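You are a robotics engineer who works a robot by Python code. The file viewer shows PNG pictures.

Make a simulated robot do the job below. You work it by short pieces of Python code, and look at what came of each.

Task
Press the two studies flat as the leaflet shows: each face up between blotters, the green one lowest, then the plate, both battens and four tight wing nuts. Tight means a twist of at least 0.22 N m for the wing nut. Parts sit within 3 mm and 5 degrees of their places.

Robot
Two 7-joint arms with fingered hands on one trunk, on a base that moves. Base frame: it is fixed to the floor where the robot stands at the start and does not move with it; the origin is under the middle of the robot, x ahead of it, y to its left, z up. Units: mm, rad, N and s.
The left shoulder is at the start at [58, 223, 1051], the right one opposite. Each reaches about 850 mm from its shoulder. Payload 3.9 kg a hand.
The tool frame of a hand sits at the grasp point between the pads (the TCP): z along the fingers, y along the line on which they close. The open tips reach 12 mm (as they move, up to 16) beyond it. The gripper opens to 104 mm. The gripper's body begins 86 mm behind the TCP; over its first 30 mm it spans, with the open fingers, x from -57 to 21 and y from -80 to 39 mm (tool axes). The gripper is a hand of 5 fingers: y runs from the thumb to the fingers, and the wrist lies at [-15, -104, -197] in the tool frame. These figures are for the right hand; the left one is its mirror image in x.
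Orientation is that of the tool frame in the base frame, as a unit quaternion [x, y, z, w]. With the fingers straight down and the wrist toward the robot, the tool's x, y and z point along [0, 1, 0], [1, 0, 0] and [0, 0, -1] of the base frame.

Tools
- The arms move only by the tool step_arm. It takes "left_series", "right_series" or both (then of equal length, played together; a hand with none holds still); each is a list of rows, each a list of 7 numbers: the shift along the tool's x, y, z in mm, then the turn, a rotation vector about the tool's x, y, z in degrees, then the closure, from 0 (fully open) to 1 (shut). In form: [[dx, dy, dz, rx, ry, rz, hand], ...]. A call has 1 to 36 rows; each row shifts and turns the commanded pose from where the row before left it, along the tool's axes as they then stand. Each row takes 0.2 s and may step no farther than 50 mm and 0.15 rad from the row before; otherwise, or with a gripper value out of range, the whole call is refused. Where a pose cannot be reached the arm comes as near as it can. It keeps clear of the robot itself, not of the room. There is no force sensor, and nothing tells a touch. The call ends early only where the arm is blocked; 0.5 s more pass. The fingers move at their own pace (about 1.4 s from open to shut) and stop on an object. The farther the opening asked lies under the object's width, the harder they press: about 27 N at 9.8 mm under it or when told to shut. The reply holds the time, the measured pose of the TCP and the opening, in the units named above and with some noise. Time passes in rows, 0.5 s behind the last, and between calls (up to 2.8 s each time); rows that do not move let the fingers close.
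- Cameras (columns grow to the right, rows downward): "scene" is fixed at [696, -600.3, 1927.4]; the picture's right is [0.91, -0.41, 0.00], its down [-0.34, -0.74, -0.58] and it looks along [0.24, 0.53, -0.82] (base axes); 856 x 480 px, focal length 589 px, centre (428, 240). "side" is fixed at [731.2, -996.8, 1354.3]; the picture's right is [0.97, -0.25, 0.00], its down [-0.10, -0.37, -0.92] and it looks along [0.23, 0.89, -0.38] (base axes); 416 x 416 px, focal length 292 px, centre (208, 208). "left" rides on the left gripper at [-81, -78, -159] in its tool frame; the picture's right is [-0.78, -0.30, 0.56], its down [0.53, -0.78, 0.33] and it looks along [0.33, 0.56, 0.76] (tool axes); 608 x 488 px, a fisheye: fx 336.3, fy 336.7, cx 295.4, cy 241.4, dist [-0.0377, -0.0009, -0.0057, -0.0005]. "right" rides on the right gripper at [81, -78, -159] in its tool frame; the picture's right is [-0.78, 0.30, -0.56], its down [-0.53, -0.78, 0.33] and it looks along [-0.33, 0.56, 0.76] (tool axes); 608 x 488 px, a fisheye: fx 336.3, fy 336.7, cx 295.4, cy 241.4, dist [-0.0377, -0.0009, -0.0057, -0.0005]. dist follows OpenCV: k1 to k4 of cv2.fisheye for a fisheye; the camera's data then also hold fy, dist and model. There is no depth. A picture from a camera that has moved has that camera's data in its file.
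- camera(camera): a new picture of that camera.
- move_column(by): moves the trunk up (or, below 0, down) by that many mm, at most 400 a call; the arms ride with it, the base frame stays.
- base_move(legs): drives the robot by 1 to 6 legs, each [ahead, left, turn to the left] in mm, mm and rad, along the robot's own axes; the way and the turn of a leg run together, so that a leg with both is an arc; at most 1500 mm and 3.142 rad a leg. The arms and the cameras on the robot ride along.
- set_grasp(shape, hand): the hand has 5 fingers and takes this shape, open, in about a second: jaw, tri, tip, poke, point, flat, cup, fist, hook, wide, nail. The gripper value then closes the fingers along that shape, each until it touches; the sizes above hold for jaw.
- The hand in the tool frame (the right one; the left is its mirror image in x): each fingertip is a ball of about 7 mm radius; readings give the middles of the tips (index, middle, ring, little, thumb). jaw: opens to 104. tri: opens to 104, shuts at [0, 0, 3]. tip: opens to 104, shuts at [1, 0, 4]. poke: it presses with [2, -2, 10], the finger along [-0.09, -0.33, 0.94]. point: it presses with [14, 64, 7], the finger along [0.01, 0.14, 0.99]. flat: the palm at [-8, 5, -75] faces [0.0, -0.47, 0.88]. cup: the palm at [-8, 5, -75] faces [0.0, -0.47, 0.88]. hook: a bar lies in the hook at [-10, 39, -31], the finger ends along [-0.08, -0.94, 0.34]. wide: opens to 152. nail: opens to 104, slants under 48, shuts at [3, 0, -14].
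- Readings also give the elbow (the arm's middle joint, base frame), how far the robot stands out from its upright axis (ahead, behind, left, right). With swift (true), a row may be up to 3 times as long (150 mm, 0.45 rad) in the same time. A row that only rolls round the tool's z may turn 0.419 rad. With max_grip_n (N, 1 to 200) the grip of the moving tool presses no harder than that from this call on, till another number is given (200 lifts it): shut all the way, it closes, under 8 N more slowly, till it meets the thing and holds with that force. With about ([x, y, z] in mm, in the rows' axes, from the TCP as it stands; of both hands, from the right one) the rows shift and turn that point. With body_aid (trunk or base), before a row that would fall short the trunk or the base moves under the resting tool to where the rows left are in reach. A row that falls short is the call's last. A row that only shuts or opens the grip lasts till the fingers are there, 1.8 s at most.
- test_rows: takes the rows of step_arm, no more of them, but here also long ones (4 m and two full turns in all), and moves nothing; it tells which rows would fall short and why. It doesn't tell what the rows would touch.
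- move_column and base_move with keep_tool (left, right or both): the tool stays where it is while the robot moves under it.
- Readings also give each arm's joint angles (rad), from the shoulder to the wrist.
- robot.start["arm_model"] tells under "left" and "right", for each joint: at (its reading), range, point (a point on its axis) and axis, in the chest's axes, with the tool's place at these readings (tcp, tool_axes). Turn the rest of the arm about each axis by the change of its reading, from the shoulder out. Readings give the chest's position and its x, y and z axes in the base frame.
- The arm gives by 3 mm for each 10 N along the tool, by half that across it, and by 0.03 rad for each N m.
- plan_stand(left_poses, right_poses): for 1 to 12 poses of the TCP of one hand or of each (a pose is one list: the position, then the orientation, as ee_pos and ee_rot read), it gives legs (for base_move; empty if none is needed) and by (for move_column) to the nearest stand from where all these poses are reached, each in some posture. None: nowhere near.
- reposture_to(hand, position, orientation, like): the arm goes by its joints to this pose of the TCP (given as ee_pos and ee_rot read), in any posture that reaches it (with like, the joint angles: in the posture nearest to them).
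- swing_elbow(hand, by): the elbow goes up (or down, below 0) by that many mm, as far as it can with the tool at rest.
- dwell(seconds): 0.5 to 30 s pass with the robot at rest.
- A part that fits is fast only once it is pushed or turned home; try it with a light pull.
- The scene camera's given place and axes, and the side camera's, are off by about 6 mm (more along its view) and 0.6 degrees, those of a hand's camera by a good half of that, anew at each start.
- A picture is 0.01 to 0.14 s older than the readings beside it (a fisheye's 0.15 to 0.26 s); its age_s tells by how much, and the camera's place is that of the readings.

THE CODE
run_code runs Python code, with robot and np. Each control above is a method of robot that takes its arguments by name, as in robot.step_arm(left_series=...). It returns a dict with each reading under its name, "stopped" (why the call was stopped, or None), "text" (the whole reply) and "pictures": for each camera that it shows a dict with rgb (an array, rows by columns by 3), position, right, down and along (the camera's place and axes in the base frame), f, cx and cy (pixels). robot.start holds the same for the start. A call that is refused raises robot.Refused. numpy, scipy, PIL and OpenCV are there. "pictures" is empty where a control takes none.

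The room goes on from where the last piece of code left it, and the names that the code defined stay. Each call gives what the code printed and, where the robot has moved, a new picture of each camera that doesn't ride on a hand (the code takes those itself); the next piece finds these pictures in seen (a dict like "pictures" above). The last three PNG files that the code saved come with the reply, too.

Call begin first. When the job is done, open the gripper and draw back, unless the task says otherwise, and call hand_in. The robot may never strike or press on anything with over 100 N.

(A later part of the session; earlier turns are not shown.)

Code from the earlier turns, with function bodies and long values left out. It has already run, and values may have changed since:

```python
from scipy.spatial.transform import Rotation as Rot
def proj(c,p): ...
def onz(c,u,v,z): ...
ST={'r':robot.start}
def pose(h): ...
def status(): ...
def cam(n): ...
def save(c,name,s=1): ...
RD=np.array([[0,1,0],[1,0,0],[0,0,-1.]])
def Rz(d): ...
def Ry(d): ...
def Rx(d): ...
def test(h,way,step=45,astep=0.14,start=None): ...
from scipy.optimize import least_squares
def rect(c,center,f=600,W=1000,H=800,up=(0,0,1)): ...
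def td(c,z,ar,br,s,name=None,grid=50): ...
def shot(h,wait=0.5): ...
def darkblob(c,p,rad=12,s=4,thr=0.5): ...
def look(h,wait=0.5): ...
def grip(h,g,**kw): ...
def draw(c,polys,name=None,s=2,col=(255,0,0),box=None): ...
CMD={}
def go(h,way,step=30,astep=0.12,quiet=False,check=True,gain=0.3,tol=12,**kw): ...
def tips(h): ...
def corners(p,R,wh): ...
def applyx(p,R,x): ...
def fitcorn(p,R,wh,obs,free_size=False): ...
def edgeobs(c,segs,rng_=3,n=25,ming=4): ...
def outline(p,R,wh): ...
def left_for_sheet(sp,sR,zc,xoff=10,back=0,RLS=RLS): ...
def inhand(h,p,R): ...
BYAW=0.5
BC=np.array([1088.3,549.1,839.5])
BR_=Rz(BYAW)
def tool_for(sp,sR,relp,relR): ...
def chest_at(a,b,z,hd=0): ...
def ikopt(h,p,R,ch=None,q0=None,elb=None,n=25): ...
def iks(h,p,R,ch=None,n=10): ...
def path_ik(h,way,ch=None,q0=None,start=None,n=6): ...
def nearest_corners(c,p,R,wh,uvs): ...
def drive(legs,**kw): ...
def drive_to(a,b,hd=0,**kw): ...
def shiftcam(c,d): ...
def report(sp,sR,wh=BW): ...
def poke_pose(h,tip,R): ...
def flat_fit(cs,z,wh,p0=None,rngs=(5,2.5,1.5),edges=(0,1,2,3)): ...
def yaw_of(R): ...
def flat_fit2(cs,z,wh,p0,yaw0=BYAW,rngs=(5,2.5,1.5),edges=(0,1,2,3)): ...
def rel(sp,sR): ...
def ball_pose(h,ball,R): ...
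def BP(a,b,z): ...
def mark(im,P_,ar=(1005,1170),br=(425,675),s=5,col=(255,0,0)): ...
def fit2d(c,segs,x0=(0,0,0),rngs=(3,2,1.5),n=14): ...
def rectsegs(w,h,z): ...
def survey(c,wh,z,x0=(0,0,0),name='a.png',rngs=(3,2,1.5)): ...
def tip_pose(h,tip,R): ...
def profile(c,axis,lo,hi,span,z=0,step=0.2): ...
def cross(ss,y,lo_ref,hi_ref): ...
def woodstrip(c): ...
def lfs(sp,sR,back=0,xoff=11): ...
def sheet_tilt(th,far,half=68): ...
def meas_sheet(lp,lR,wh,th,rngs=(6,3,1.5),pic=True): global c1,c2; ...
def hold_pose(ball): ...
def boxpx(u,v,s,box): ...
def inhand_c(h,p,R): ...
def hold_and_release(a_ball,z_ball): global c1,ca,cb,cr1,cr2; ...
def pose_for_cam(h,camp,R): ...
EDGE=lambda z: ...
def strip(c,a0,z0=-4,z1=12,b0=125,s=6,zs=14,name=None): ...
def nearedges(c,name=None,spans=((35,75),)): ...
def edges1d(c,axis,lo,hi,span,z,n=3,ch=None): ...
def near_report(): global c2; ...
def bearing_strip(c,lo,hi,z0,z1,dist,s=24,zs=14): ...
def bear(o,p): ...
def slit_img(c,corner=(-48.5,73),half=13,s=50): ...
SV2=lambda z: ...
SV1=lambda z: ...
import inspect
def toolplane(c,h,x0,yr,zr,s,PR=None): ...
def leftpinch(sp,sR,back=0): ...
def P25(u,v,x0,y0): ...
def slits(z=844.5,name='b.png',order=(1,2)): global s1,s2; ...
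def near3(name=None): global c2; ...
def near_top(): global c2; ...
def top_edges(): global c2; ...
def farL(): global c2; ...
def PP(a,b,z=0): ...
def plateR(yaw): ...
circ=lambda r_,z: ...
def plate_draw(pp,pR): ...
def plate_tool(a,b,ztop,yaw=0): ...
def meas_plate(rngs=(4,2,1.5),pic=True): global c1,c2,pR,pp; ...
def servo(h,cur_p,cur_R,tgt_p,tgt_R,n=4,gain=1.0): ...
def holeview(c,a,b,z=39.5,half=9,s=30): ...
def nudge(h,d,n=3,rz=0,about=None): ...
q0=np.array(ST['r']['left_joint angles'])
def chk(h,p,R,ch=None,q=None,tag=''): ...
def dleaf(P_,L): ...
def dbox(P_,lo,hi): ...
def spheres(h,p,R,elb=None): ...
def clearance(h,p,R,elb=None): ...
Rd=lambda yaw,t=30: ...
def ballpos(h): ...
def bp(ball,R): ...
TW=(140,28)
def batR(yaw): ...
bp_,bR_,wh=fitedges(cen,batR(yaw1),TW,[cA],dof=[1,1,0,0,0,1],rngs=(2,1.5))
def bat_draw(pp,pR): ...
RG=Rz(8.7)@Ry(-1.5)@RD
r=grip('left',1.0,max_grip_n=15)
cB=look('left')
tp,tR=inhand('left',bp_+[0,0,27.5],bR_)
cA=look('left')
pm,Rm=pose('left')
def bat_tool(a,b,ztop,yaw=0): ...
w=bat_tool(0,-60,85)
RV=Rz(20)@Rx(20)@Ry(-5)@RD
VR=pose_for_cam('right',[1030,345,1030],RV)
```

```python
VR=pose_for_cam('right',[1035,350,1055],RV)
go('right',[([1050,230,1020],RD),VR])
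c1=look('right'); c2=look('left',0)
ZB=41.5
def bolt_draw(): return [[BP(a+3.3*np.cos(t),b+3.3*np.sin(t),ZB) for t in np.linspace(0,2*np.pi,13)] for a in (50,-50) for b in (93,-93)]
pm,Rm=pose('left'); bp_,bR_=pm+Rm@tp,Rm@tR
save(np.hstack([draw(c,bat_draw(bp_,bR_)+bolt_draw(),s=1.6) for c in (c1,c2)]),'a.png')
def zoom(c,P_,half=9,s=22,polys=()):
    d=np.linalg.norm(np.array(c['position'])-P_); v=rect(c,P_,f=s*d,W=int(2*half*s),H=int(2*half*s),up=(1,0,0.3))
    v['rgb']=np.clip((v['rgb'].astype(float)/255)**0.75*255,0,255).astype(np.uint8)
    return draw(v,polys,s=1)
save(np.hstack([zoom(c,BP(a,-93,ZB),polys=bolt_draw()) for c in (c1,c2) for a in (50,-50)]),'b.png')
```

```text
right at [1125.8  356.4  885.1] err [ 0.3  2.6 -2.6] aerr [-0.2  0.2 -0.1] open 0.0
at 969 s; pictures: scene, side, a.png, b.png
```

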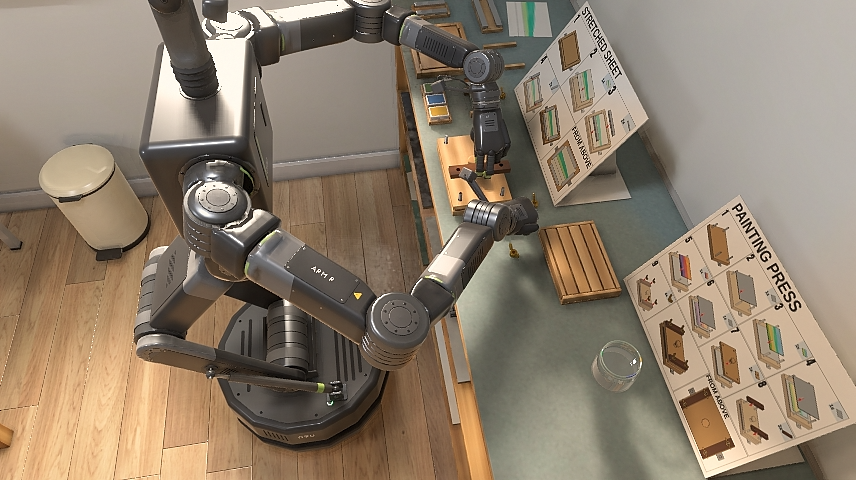

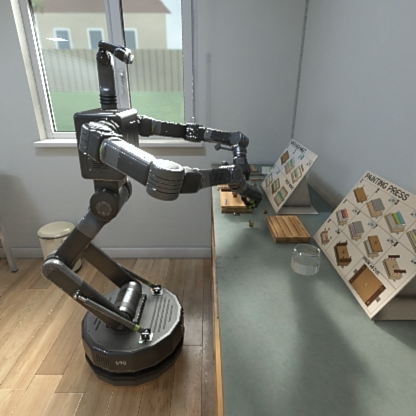

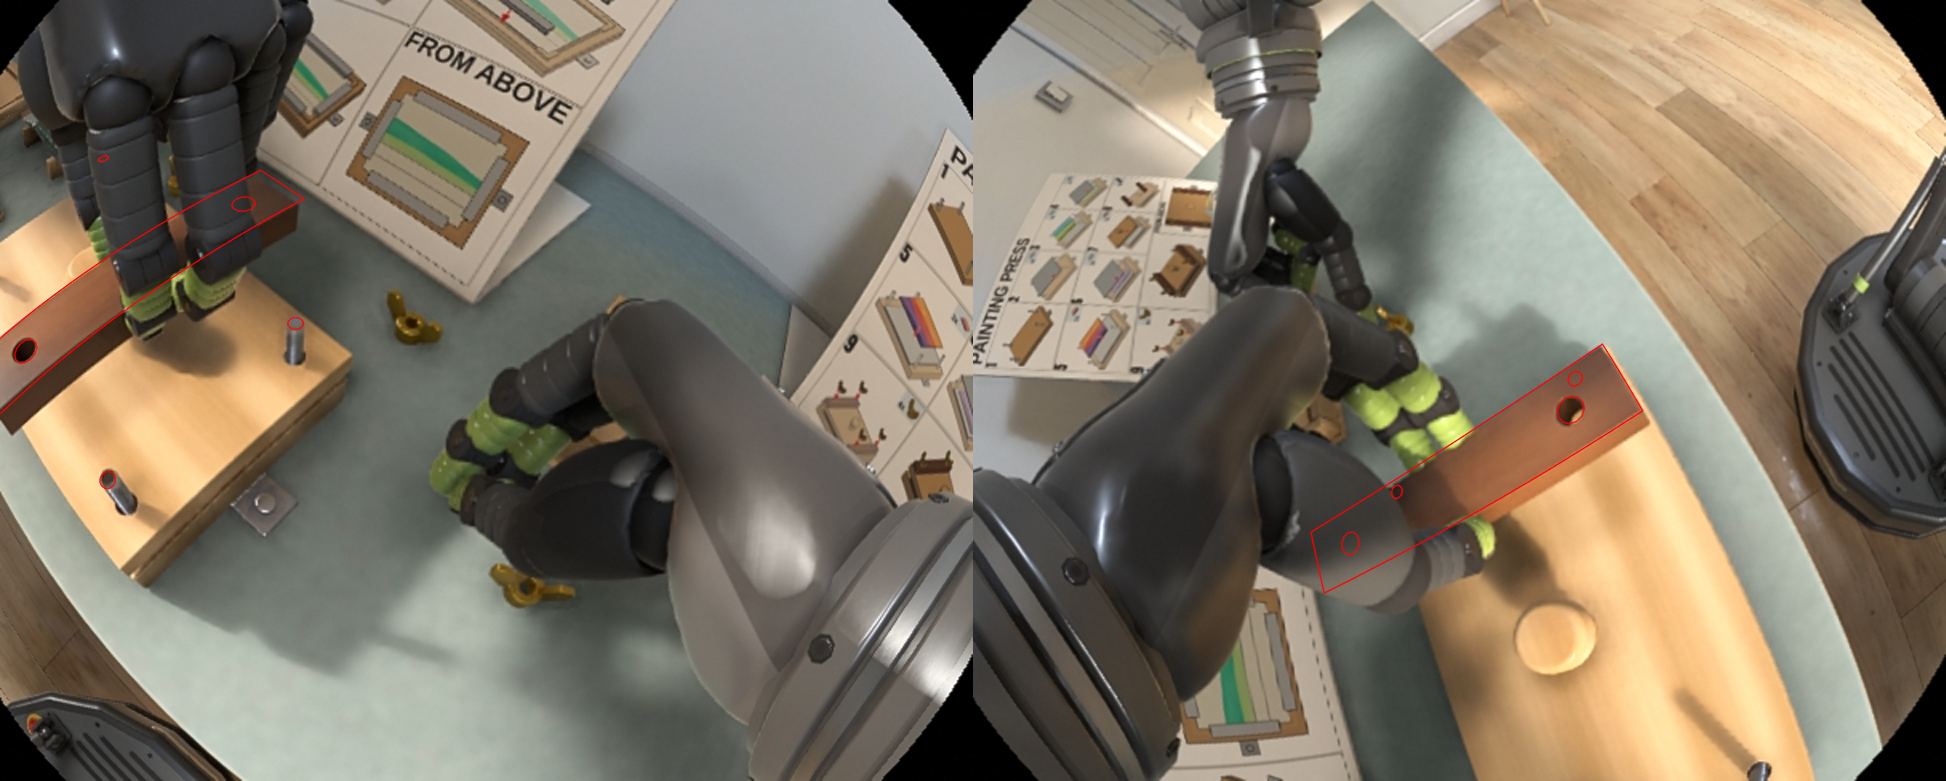

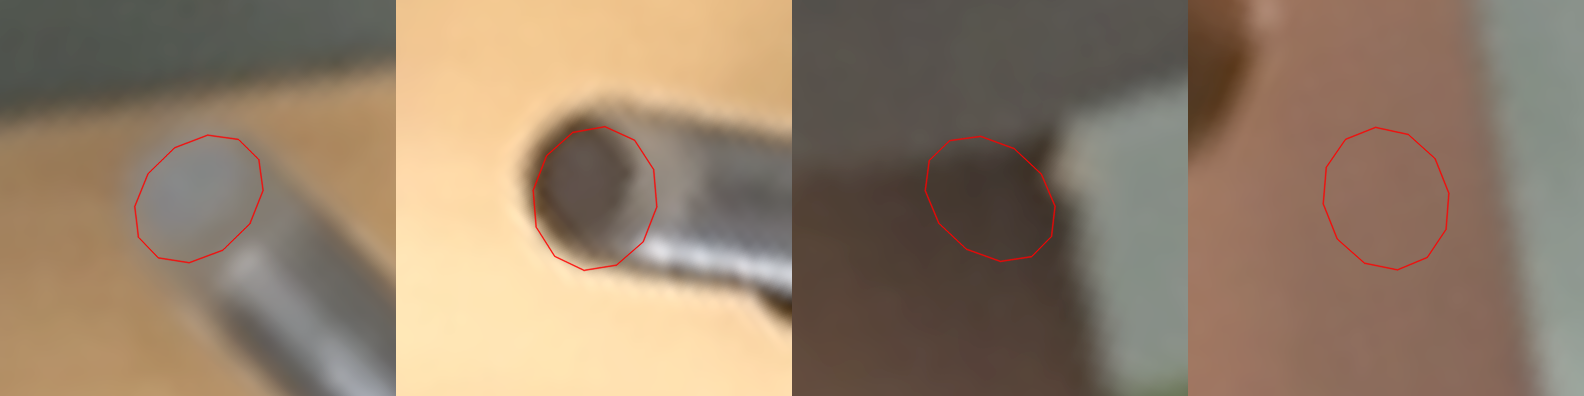

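```python
def boxfit(p,R,cams,wh=TW,th=10.5,rngs=(2.5,1.5,1.2),skip=None,prior=(0.05,0.05,0.05,0.3,0.3,0.05)):
    # fit top edges + visible bottom edges of a bar
    def segs(p,R,c):
        C_=corners(p,R,wh); B_=C_-th*R[:,2]; out=[]
        for i in range(4):
            j=(i+1)%4; mid=(C_[i]+C_[j])/2; vis=(mid-p)@(np.array(c['position'])-mid)>0.15*np.linalg.norm(mid-p)*np.linalg.norm(np.array(c['position'])-mid)
            out.append((C_[i],C_[j])); out.append((B_[i],B_[j]) if vis else None)
        return out
    for rg in rngs:
        obs=[]
        for c in cams:
            S=segs(p,R,c); idx=[i for i,s_ in enumerate(S) if s_ is not None]
            o=edgeobs(c,[S[i] for i in idx],rg)
            obs.append((c,np.array([idx[x[0]] for x in o]),np.array([x[1] for x in o]),np.array([x[2] for x in o]),np.array([x[3] for x in o])))
        def f(x):
            pp_,RR=applyx(p,R,np.r_[x,0,0]); C_=corners(pp_,RR,wh); r=[]
            for c,k,t,uv,nn in obs:
                if len(k)==0: continue
                e=k//2; P_=C_[e]+(C_[(e+1)%4]-C_[e])*t[:,None]-(k%2)[:,None]*th*RR[:,2]; r.append(((proj(c,P_)-uv)*nn).sum(1))
            return np.concatenate(r+[x*np.array(prior)])
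        s=least_squares(f,np.zeros(6),loss='cauchy',f_scale=0.4); p,R=applyx(p,R,np.r_[s.x,0,0])
    print('  boxfit n',[len(o[1]) for o in obs],'inl',int((np.abs(s.fun[:-6])<0.6).sum()))
    return p,R
def meas_bat(bsign,pic=True,cams=None):
    global c1,c2,bp_,bR_
    c1=look('right'); c2=look('left',0); pm,Rm=pose('left'); bp_,bR_=boxfit(pm+Rm@tp,Rm@tR,[c1,c2] if cams is None else [c2])
    H=[(bp_+bR_@np.array([x,0,-10.5])-BC)@BR_ for x in (50,-50)]
    print('  hole bottoms far,near',np.round(H,1).tolist(),'rot',np.round(np.degrees(Rot.from_matrix(bR_@batR(BYAW-90).T).as_rotvec()),2).tolist())
    if pic:
        lo=[outline(bp_-10.5*bR_[:,2],bR_,TW)]
        save(np.vstack([np.hstack([zoom(c,BP(a,bsign*93,ZB+6),half=24,s=11,polys=bolt_draw()+bat_draw(bp_,bR_)+lo) for c,a in ((c1,50),(c1,-50),(c2,-50))])]),'a.png')
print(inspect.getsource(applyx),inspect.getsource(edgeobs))
w=bat_tool(0.3,-92.7,58); go('left',[(w[0]+[0,0,12],w[1]),w],step=12)
meas_bat(-1)
```

```text
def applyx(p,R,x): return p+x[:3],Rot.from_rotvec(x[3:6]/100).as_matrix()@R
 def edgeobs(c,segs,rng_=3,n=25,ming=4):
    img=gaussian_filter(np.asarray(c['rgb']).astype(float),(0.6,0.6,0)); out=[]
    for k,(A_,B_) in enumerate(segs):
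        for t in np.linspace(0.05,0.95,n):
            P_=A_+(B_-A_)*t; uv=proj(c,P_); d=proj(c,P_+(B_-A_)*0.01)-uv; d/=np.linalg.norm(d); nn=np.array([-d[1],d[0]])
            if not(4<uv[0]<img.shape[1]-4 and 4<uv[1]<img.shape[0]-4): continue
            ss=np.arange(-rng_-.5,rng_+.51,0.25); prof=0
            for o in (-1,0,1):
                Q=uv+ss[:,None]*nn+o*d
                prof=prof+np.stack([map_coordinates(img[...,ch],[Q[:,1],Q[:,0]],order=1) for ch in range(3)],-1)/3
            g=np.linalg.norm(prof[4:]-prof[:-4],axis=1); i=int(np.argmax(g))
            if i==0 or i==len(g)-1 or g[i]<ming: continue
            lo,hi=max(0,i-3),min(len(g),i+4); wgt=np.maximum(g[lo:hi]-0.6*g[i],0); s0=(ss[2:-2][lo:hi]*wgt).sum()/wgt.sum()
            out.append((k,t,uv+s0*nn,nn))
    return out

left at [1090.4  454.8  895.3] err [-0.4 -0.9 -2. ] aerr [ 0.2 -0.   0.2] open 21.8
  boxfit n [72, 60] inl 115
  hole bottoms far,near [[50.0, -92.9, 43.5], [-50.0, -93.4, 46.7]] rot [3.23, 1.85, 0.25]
at 971 s; pictures: scene, side, a.png
```

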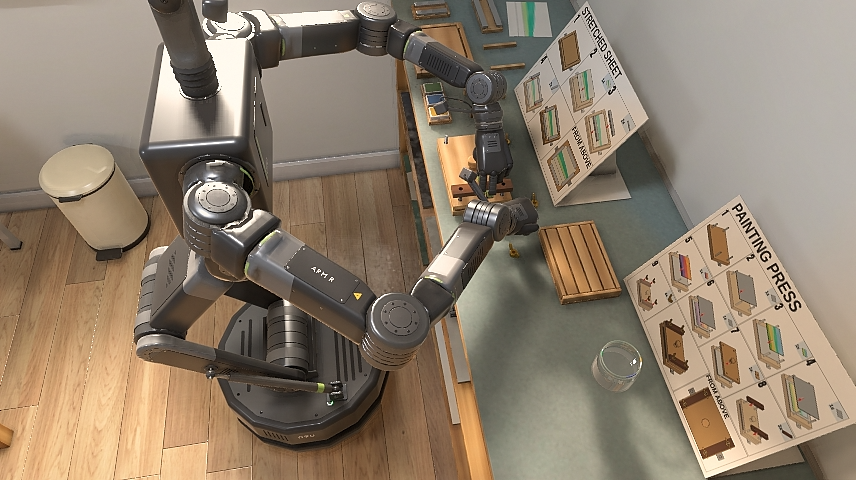

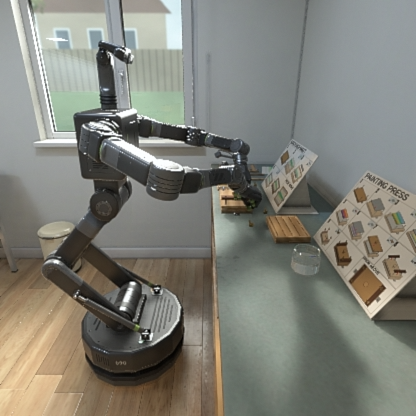

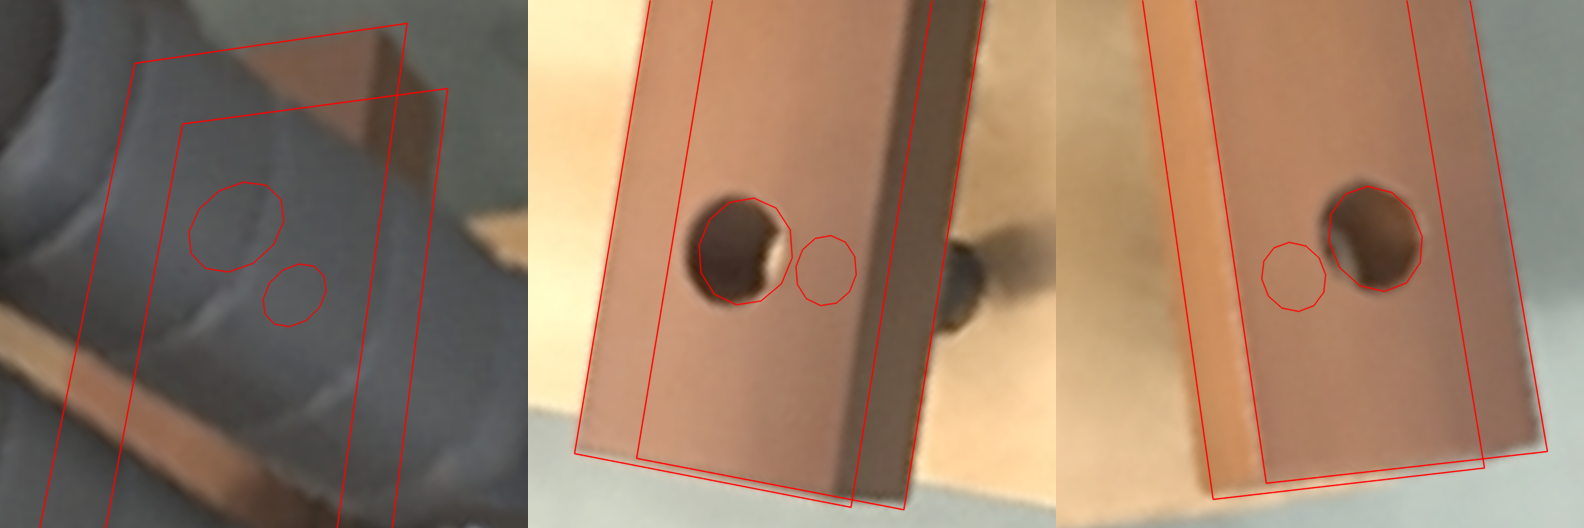

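```python
def boxfit(p,R,cams,dims,rngs=(4,2.5,1.5,1.2),prior=(0.05,0.05,0.05,0.3,0.3,0.05),free=False,holes=True):
    dims=np.array(dims,float)
    def segs(p,R,c,dims):
        C_=corners(p,R,dims[:2]); B_=C_-dims[2]*R[:,2]; out=[]
        for i in range(4):
            j=(i+1)%4; mid=(C_[i]+C_[j])/2; vis=(mid-p)@(np.array(c['position'])-mid)>0.2*np.linalg.norm(mid-p)*np.linalg.norm(np.array(c['position'])-mid)
            out.append((C_[i],C_[j])); out.append((B_[i],B_[j]) if vis else None)
        return out
    for rg in rngs:
        obs=[]
        for c in cams:
            S=segs(p,R,c,dims); idx=[i for i,s_ in enumerate(S) if s_ is not None]
            o=edgeobs(c,[S[i] for i in idx],rg)
            obs.append((c,np.array([idx[x[0]] for x in o]),np.array([x[1] for x in o]),np.array([x[2] for x in o]),np.array([x[3] for x in o])))
        def f(x):
            pp_,RR=applyx(p,R,np.r_[x[:6],0,0]); d=dims+x[6:]*free; C_=corners(pp_,RR,d[:2]); r=[]
            for c,k,t,uv,nn in obs:
                if len(k)==0: continue
                e=k//2; P_=C_[e]+(C_[(e+1)%4]-C_[e])*t[:,None]-(k%2)[:,None]*d[2]*RR[:,2]; r.append(((proj(c,P_)-uv)*nn).sum(1))
            return np.concatenate(r+[x*np.r_[prior,0.1,0.1,0.1]])
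        s=least_squares(f,np.zeros(9),loss='cauchy',f_scale=0.4); p,R=applyx(p,R,np.r_[s.x[:6],0,0]); dims=dims+s.x[6:]*free
    print('  boxfit n',[len(o[1]) for o in obs],'inl',int((np.abs(s.fun[:-9])<0.6).sum()),'dims',np.round(dims,1).tolist())
    return p,R,dims
def show_bat(bsign,views=None):
    H=[(bp_+bR_@np.array([x,0,-TD[2]])-BC)@BR_ for x in (50,-50)]
    print('  hole bottoms far,near',np.round(H,1).tolist(),'rot',np.round(np.degrees(Rot.from_matrix(bR_@batR(BYAW-90).T).as_rotvec()),2).tolist())
    lo=[outline(bp_-TD[2]*bR_[:,2],bR_,TD[:2])]
    save(np.vstack([np.hstack([zoom(c,BP(a,bsign*93,ZB+6),half=24,s=11,polys=bolt_draw()+bat_draw(bp_,bR_)+lo) for c,a in ((c1,50),(c1,-50),(c2,-50))])]),'a.png')
pm,Rm=pose('left')
bp_,bR_,TD=boxfit(pm+Rm@tp+[0,0.5,0],Rm@tR,[c1,c2],(139.5,27,12),free=True); TW=tuple(TD[:2]); show_bat(-1)
```

```text
boxfit n [83, 62] inl 130 dims [137.9, 26.9, 14.2]
  hole bottoms far,near [[49.2, -92.6, 41.6], [-50.8, -93.2, 43.9]] rot [0.39, 1.33, 0.39]
at 971 s; pictures: a.png
```

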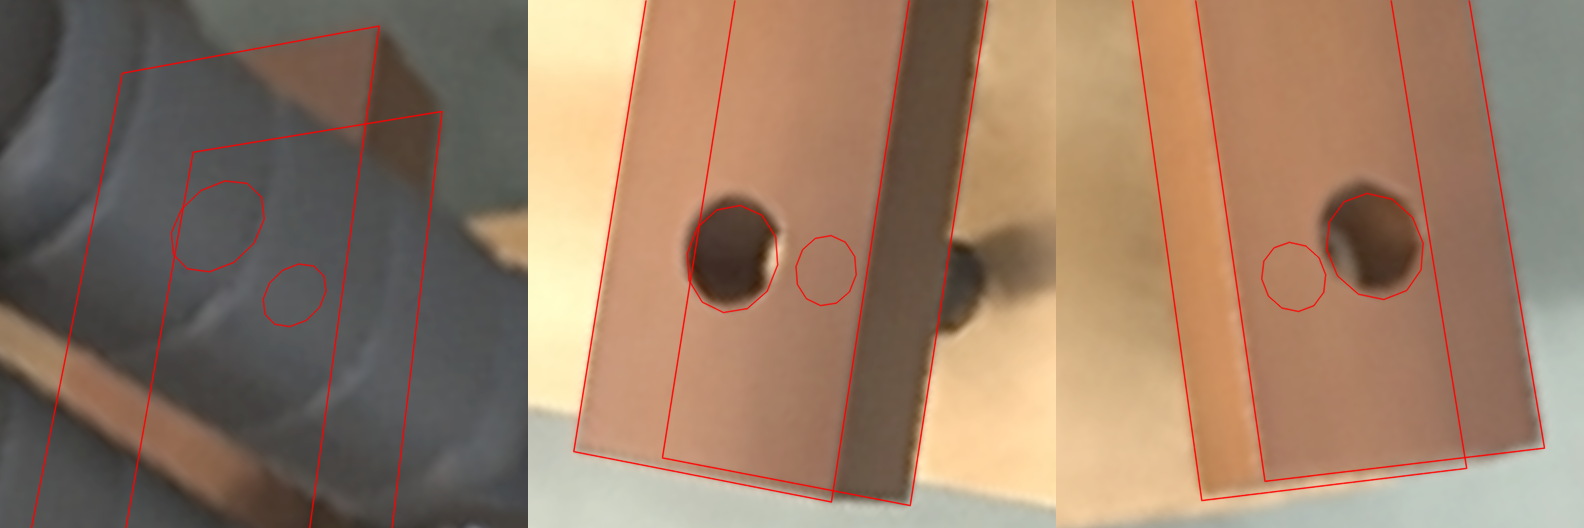

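```python
TD=np.array([139,27,12.]); TW=(139,27)
def meas_bat(bsign):
    global c1,c2,bp_,bR_
    c1=look('right'); c2=look('left',0); pm,Rm=pose('left'); bp_,bR_,_=boxfit(pm+Rm@tp,Rm@tR,[c1,c2],TD,rngs=(2.5,1.5,1.2),prior=(0.05,0.05,0.05,0.6,0.2,0.05)); show_bat(bsign)
    print('  hand',pm,'cmd',CMD['left'][0],'inhand',inhand('left',bp_,bR_)[0])
tp,tR=inhand('left',bp_+[0.6,0,0],bR_)
p,R=CMD['left']; go('left',[(p+[0.6,0.3,1],Ry(-1.5)@R,None,3)],gain=0,quiet=True)
meas_bat(-1)
nudge('left',[0,0,-4],n=4); meas_bat(-1)
nudge('left',[0,0,-4],n=4); meas_bat(-1)
```

```text
boxfit n [59, 44] inl 90 dims [139.0, 27.0, 12.0]
  hole bottoms far,near [[51.1, -93.1, 47.4], [-48.9, -93.5, 46.9]] rot [-0.53, -0.29, 0.18]
  hand [1091.6  454.6  897.2] cmd [1091.3  455.7  897.7] inhand [-1.4 -1.3 -1.5]
  boxfit n [74, 54] inl 121 dims [139.0, 27.0, 12.0]
  hole bottoms far,near [[51.4, -92.4, 42.4], [-48.5, -92.1, 41.0]] rot [-0.53, -0.77, -0.17]
  hand [1092.2  455.9  893.3] cmd [1091.3  455.7  893.7] inhand [-1.9 -1.1  0. ]
  boxfit n [82, 55] inl 123 dims [139.0, 27.0, 12.0]
  hole bottoms far,near [[51.4, -93.2, 38.2], [-48.6, -92.7, 37.0]] rot [-0.9, -0.68, -0.29]
  hand [1092.1  454.8  889.5] cmd [1091.3  455.7  889.7] inhand [-1.8 -1.6  0.3]
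at 975 s; pictures: scene, side, a.png
```

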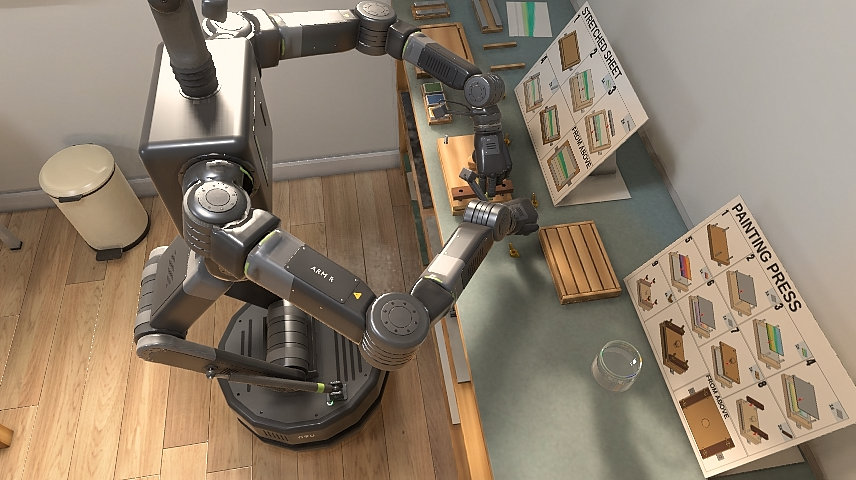

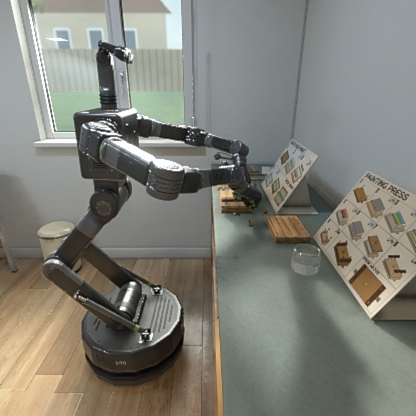

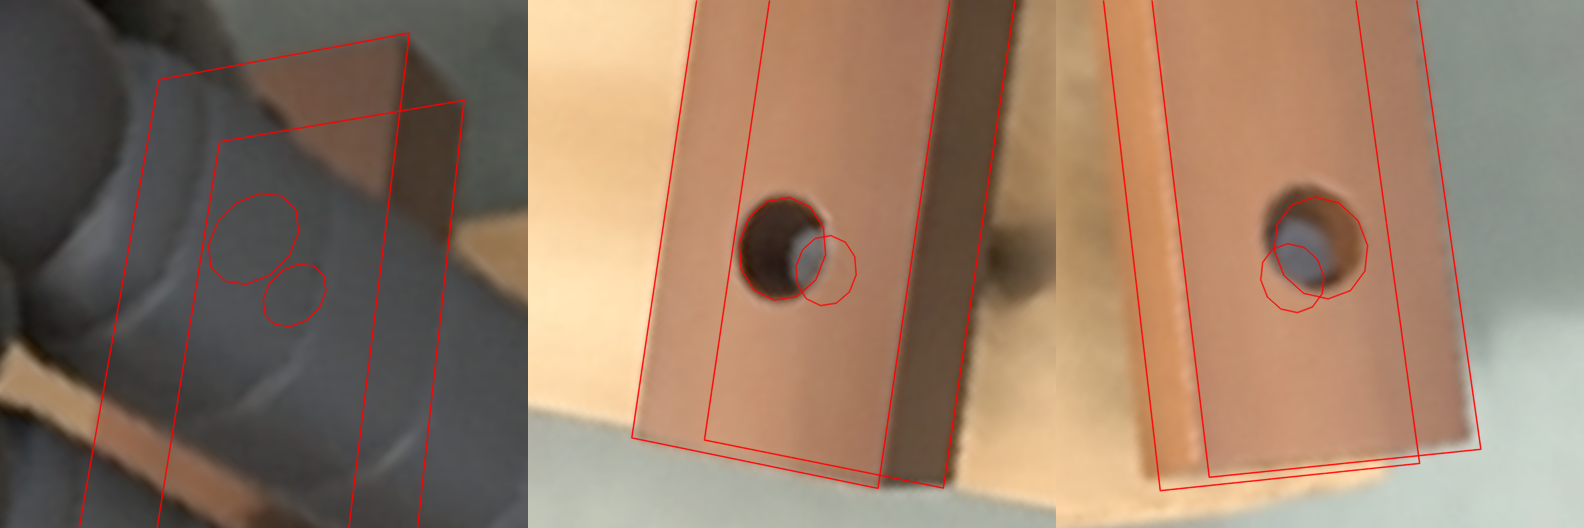

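```python
nudge('left',[-0.4,0.2,-8],n=4); meas_bat(-1)
zb=((bp_-BC)[2]-12); print(zb)
if abs(np.degrees(np.arcsin(bR_[2,0])))<2.5:
    nudge('left',[0,0,-(zb-19)+1],n=5); meas_bat(-1)
```

```text
boxfit n [82, 38] inl 109 dims [139.0, 27.0, 12.0]
  hole bottoms far,near [[51.9, -92.5, 32.4], [-48.1, -92.5, 31.5]] rot [0.21, -0.51, 0.0]
  hand [1092.   455.6  882.9] cmd [1090.9  455.9  881.7] inhand [-1.2 -1.  -0.6]
31.9463233023223
  boxfit n [52, 53] inl 89 dims [139.0, 27.0, 12.0]
  hole bottoms far,near [[50.3, -92.3, 23.5], [-49.7, -92.7, 21.6]] rot [0.11, -1.07, 0.23]
  hand [1090.7  455.4  872.3] cmd [1090.9  455.9  869.8] inhand [-1.5 -1.1 -1.8]
at 978 s; pictures: scene, side, a.png
```

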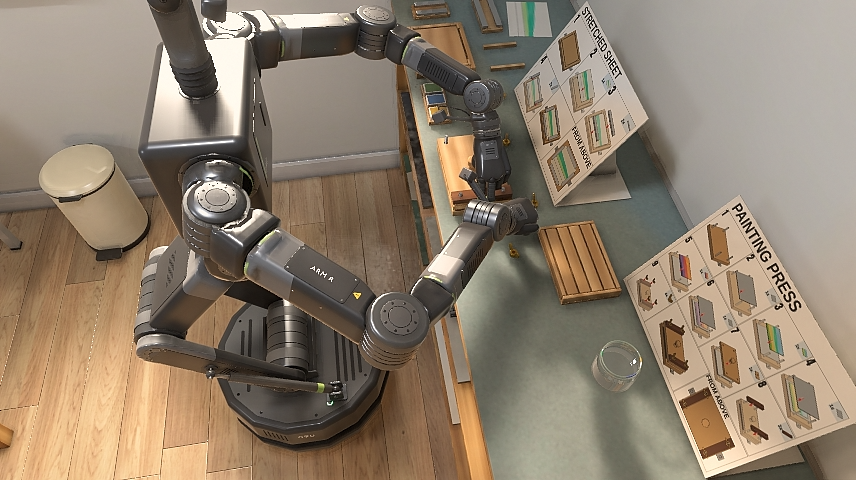

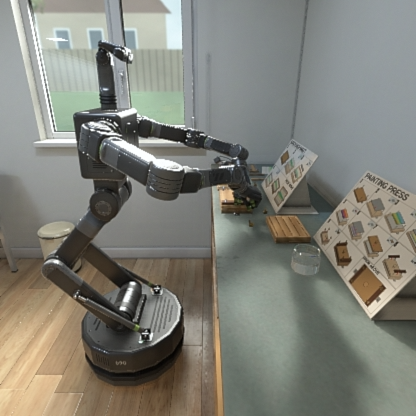

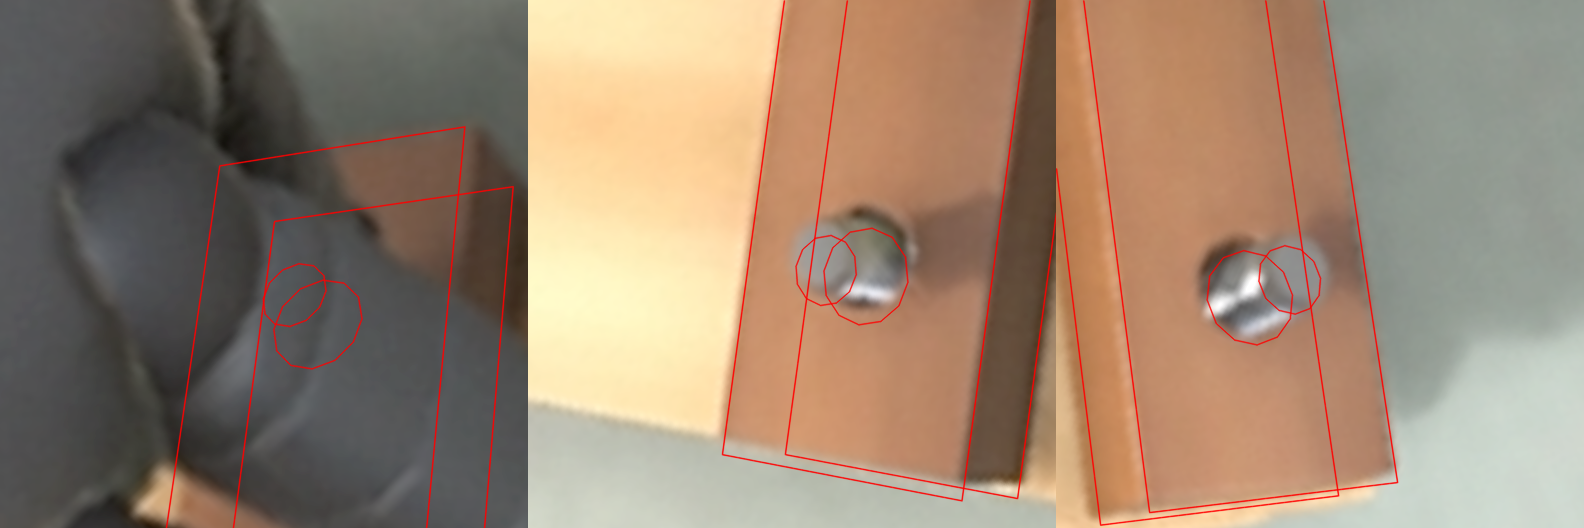

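```python
grip('left',0.58)
p,R=CMD['left']; go('left',[(p+[0,0,30],R),(p+[0,60,110],R)],step=15)
c1=look('right')
bp_,bR_,d=boxfit(BP(0.5,-93,31.5),batR(BYAW-90),[c1],TD,rngs=(2.5,1.5,1.2),prior=(0.05,0.05,0.05,0.6,0.2,0.05)); print((bp_-BC)@BR_,np.degrees(Rot.from_matrix(bR_@batR(BYAW-90).T).as_rotvec()))
save(rect(c1,BP(0,-93,25),f=1500,W=1200,H=800)['rgb'],'a.png')
```

```text
left at [1091.4  516.2  980.1] err [0.6 0.3 0.3] aerr [-0.  -0.  -0.2] open 43.0
  boxfit n [99] inl 99 dims [139.0, 27.0, 12.0]
[  2.2 -97.4  40.4] [-3.   0.2 -0.1]
at 983 s; pictures: scene, side, a.png
```

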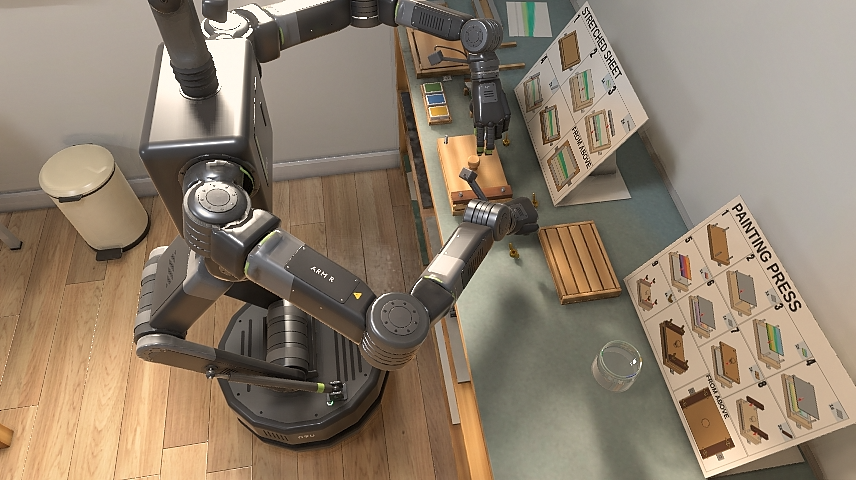

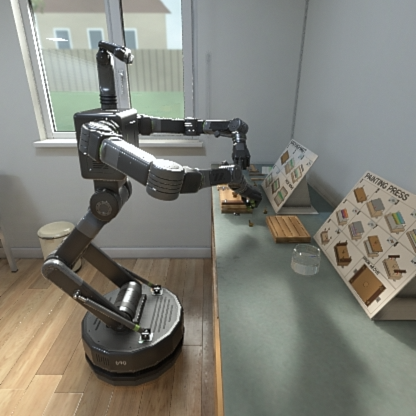

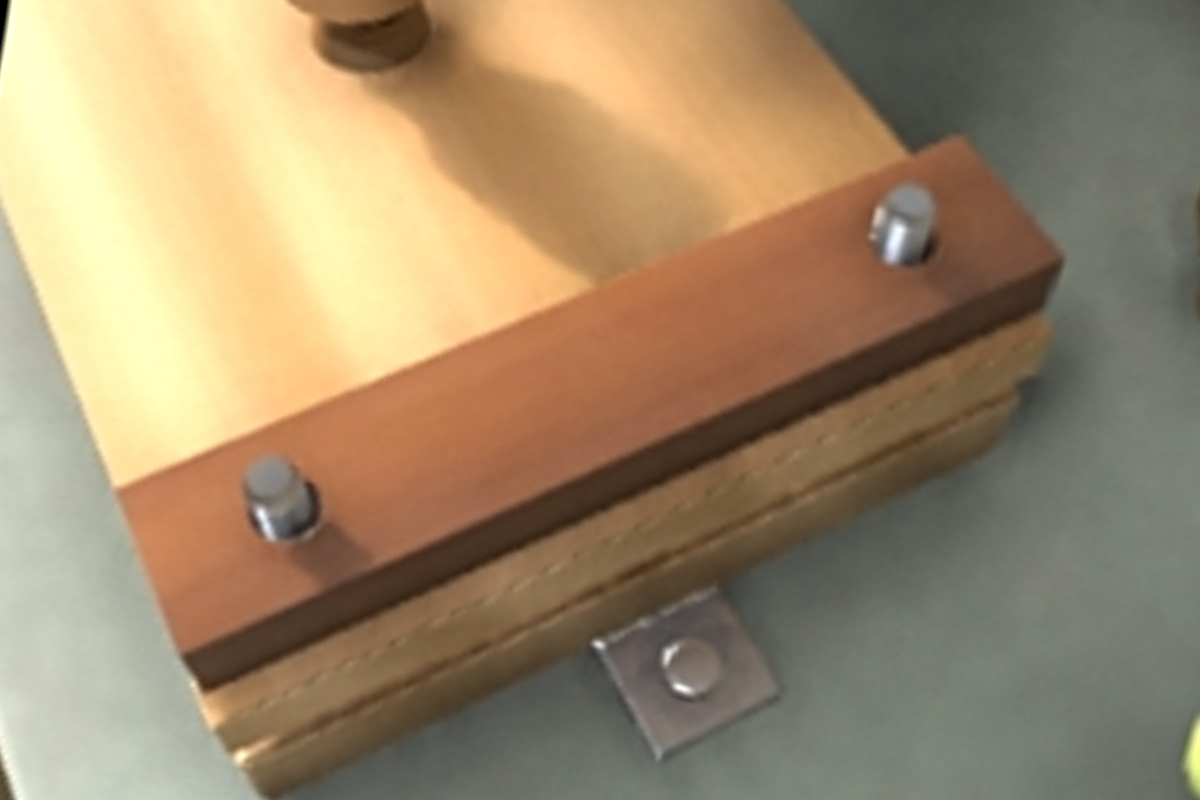

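```python
sc=shot('scene',0) if False else None
import copy
for (a,b,z,hd) in [(645,900,1180,-55),(645,900,1080,-55),(645,950,1080,-70),(645,850,1060,-45)]:
    ch=chest_at(a,b,z,hd); print(a,b,z,hd)
    chk('left',[1421,930,834],Rz(-90)@RD,ch,q0,' pick')
    chk('left',[1421,930,900],Rz(-90)@RD,ch,q0,' above')
```

```text
645 900 1180 -55
 pick [0.72, 1.11, -0.39, 0.58, 1.73, -1.34, -1.45] m 0.54 elb [1141. 1087. 1073.] wr [1436. 1035. 1031.]
 above [0.8, 1.24, -0.53, 0.73, 1.84, -1.37, -1.32] m 0.64 elb [1143. 1112. 1107.] wr [1436. 1034. 1097.]
645 900 1080 -55
 pick [0.82, 1.43, -0.63, 0.92, 2.07, -1.32, -1.27] m 0.69 elb [1149. 1132. 1041.] wr [1436. 1035. 1031.]
 above [1.19, 1.46, -0.85, 0.93, 2.0, -1.44, -1.18] m 0.56 elb [1151. 1131. 1062.] wr [1436. 1035. 1097.]
645 950 1080 -70
 pick [1.8, 1.81, -1.78, 1.03, 2.24, -1.22, -1.28] m 0.62 elb [1155. 1144. 1066.] wr [1436. 1034. 1031.]
 above [1.71, 1.82, -1.49, 1.04, 2.12, -1.37, -1.17] m 0.64 elb [1155. 1145. 1077.] wr [1436. 1034. 1097.]
645 850 1060 -45
 pick [1.28, 1.23, -0.87, 0.79, 1.9, -1.47, -1.3] m 0.54 elb [1140. 1100. 1012.] wr [1436. 1035. 1031.]
 above [1.55, 1.24, -1.04, 0.78, 1.89, -1.57, -1.23] m 0.43 elb [1145. 1097. 1042.] wr [1436. 1034. 1097.]
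at 983 s; pictures: none, as the robot has not moved
```

```python
sc=cam('scene'); print('bin foot',onz(sc,115,235,0),'bin lid',onz(sc,78,172,400),'wall foot',onz(sc,330,170,0))
go('right',[([1080,280,1000],RD),([1000,150,1080],RD)],quiet=True)
go('left',[([1060,700,1040],Rz(-35)@RD)],quiet=True)
drive_to(570,880); status()
```

```text
bin foot [-193.8 1172.5    0. ] bin lid [-145.9 1144.8  400. ] wall foot [ 684.  1384.4    0. ]
robot [564.1 888.8] 0.002
t 992.5 robotT [564.1 888.8] hd 0.002 chest [ 544.   890.6 1183. ] pitch 2.0 travel [-297.0, 94.0]
left [1056.  1154.3 1039.8] y [0.819, -0.574, 0.004] z [0.004, -0.002, -1.0] open 43.0 tri q [1.62, 1.15, -1.41, 1.84, 1.56, -1.09, 0.1] elb [ 734.3 1402.4 1185. ]
right [ 994.8  602.8 1080.1] y [1.0, -0.0, -0.005] z [-0.005, 0.004, -1.0] open 0.0 tri q [1.72, 1.25, -1.35, 2.17, -1.86, 1.43, -2.22] elb [ 703.4  361.2 1199.5]
at 992 s; pictures: scene, side
```

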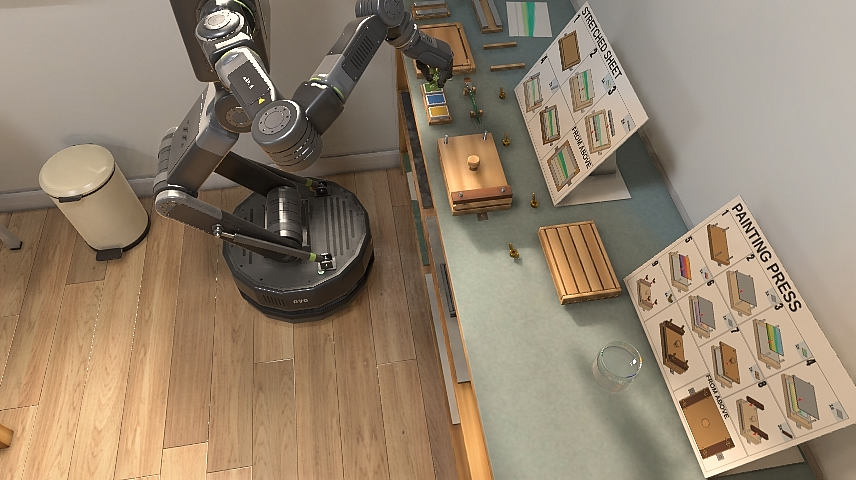

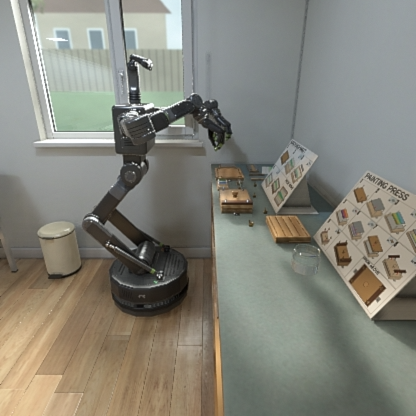

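```python
r=drive([[0,-200,0]]); print(r['text'][:200])
r=drive([[0,0,float(np.radians(-55))]])
status()
print(ST['r']['stands out'])
```

```text
robot [567.1 692.6] -0.006
time_s: 994.6
left_ee_pos: [1267.6, 646.9, 1040.3]
left_ee_rot: [0.94, 0.34, 0.001, 0.001]
left_opening: 43.0
left_shape: tri
left_fingertips: [[-9.7, 29.4, 4.9], [8.1, 27.9, 3.8], [25.1, -6.5, -54.3]
robot [567.7 691.1] -0.974
t 997.7 robotT [567.7 691.1] hd -0.974 chest [ 554.2  710.1 1183.6] pitch 2.0 travel [-297.0, 94.0]
left [1058.8  436.1 1039.9] y [-0.014, -1.0, 0.004] z [0.002, -0.004, -1.0] open 43.0 tri q [1.62, 1.15, -1.41, 1.84, 1.56, -1.09, 0.1] elb [1088.1  841.1 1186.6]
right [ 568.8  177.3 1078.9] y [0.561, -0.828, -0.005] z [0.003, 0.008, -1.0] open 0.0 tri q [1.72, 1.25, -1.35, 2.17, -1.86, 1.43, -2.22] elb [ 204.5  280.4 1199.1]
[553.0, 369.0, 583.0, 598.0]
at 998 s; pictures: scene, side
```

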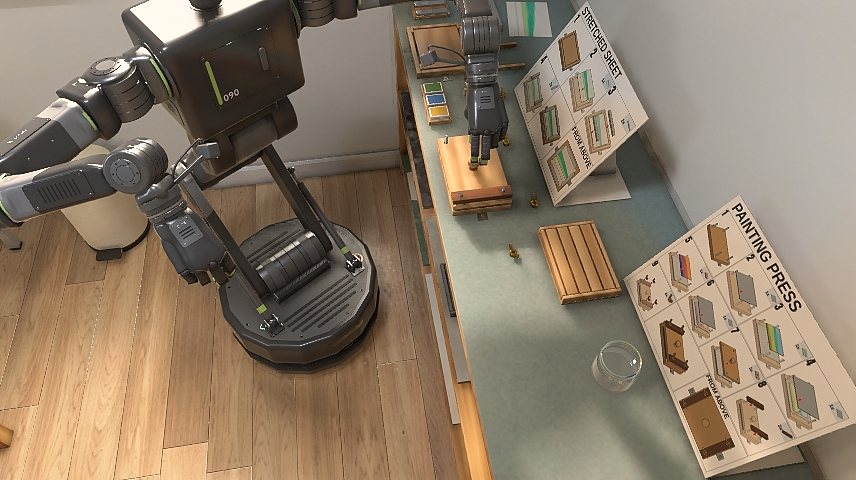

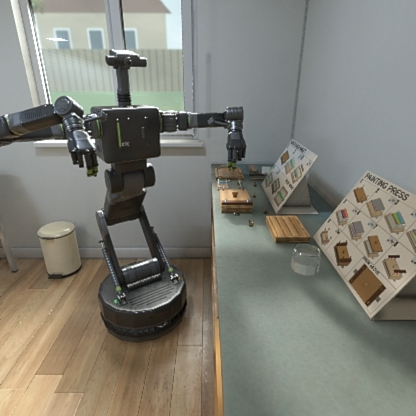

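```python
drive_to(645,900,np.radians(-55.5))
R90=Rz(-90)@RD
for p_ in ([1250,900,1040],[1340,940,1000],[1421,940,930],[1421,930,834]): print(clearance('left',p_,R90))
go('left',[([1230,900,1040],R90),([1350,950,990],R90),([1440,930,940],R90)],step=25)
cA=look('left'); status()
save(draw(cA,[],s=1.6),'a.png')
save(td(cA,834,(1280,1560),(820,1060),3.5,grid=20),'b.png')
```

```text
robot [639.2 902.2] -0.962
[(113, 'knuck', 'S'), (136, 'palm', 'S'), (153, 'knuck', 'S')]
[(53, 'knuck', 'S'), (76, 'knuck', 'S'), (83, 'palm', 'S')]
[(52, 'knuck', 'S'), (61, 'wrist', 'wall'), (69, 'palm', 'S')]
[(60, 'thumbb', 'table'), (61, 'wrist', 'wall'), (65, 'knuck', 'table')]
left at [1440.7  930.3  941.1] err [0.7 0.3 1.1] aerr [-0.2 -0.  -0.2] open 43.0
t 1009.4 robotT [639.2 902.1] hd -0.962 chest [ 626.8  918.5 1184.2] pitch 1.9 travel [-299.0, 92.0]
left [1440.8  930.4  941.1] y [-0.003, -1.0, 0.004] z [0.001, -0.004, -1.0] open 43.0 tri q [1.43, 1.19, -1.44, 0.41, 2.22, -1.41, -1.48] elb [1156.  1069.9 1160.9]
right [ 647.6  386.1 1080.5] y [0.569, -0.822, -0.004] z [0.0, 0.004, -1.0] open 0.0 tri q [1.72, 1.25, -1.36, 2.17, -1.87, 1.42, -2.22] elb [ 284.8  488.6 1201.2]
at 1010 s; pictures: scene, side, a.png, b.png
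```

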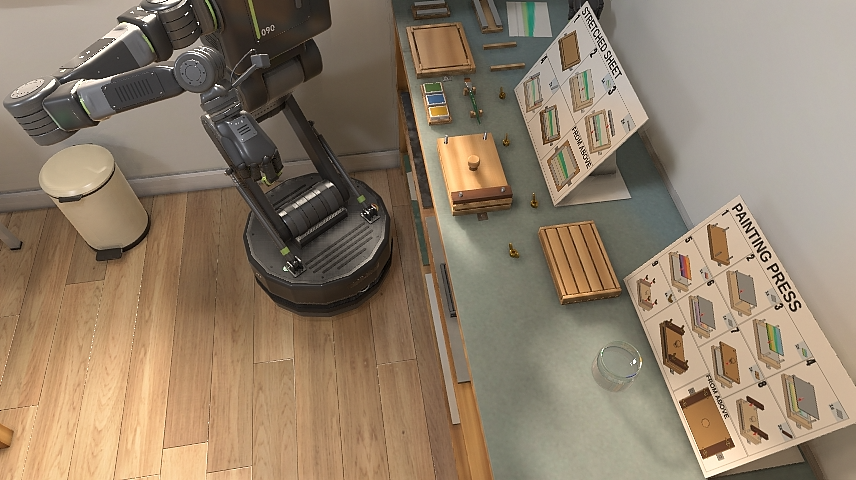

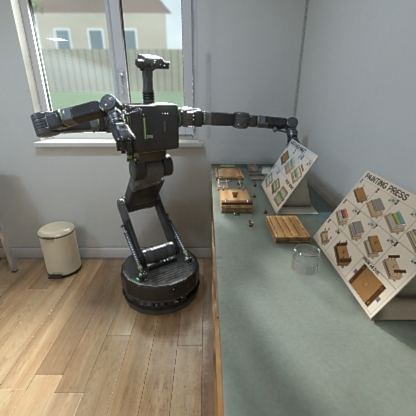

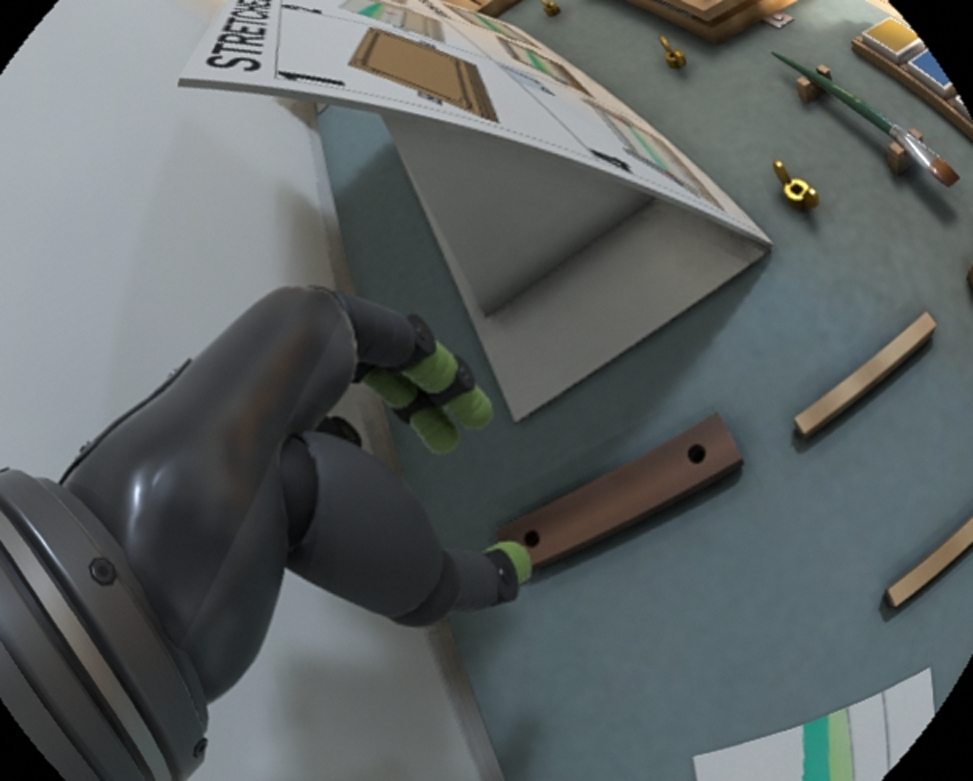

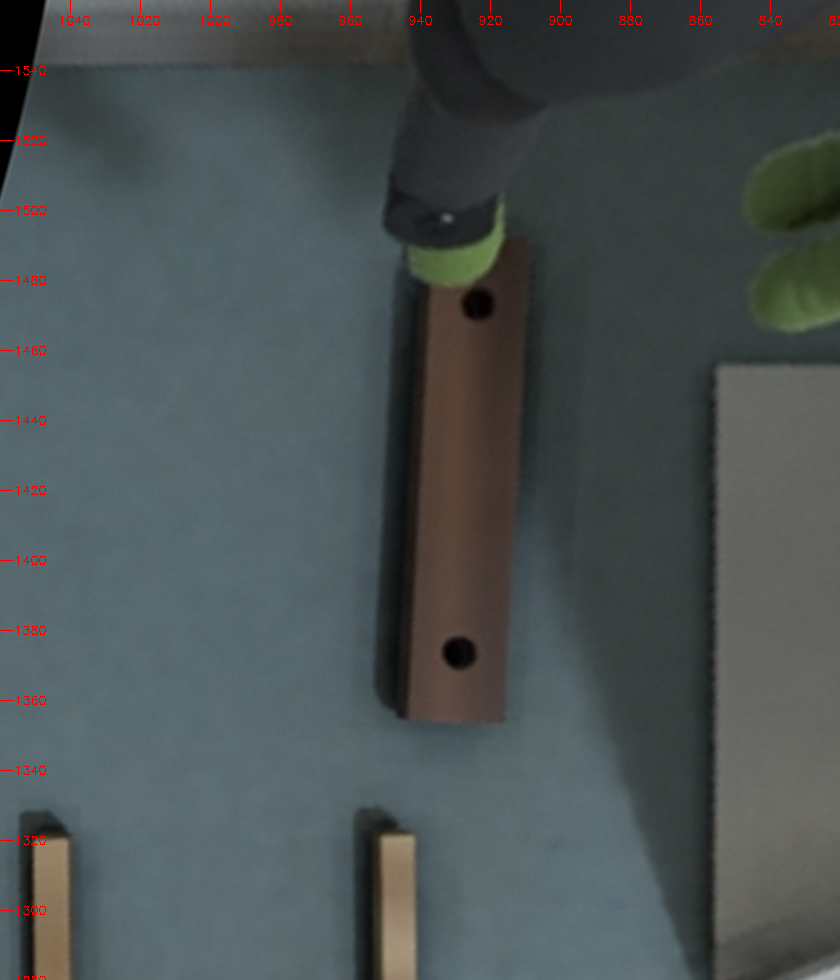

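```python
hf=darkblob(cA,np.array([1473,923.5,834]),rad=8,thr=0.45)[0]; hn=darkblob(cA,np.array([1374,928.7,834]),rad=10,thr=0.5)[0]; print(hf,hn)
cen=(hf+hn)/2; u=(hf-hn)/np.linalg.norm(hf-hn); yaw2=np.degrees(np.arctan2(-u[0],u[1])); print(cen,yaw2)
RG=Rz(yaw2)@Ry(-1.5)@RD
go('left',[(cen+[0,0,30],RG,0.54)],step=20)
cA=look('left')
bp_,bR_,_=boxfit(cen,batR(yaw2),[cA],TD,rngs=(2.5,1.5),prior=(0.05,0.05,3,3,3,0.05)); print(bp_,np.degrees(np.arctan2(-bR_[0,0],bR_[1,0])))
print(darkblob(cA,np.array([1374,928.7,834]),rad=10,thr=0.5))
save(draw(cA,bat_draw(bp_,bR_),s=2.5,box=(200,150,530,450)),'a.png')
```

```text
[1473.2  923.2  834. ] [1373.6  928.8  834. ]
[1423.4  926.   834. ] -93.19463799650322
left at [1424.8  925.2  863.9] err [ 1.4 -0.8 -0.1] aerr [ 0.2 -0.1  0.2] open 46.5
  boxfit n [73] inl 65 dims [139.0, 27.0, 12.0]
[1423.7  927.6  837.7] -93.1080026542469
(array([1374.1,  928.4,  834. ]), np.float64(9.162654226858875))
at 1016 s; pictures: scene, side, a.png
```

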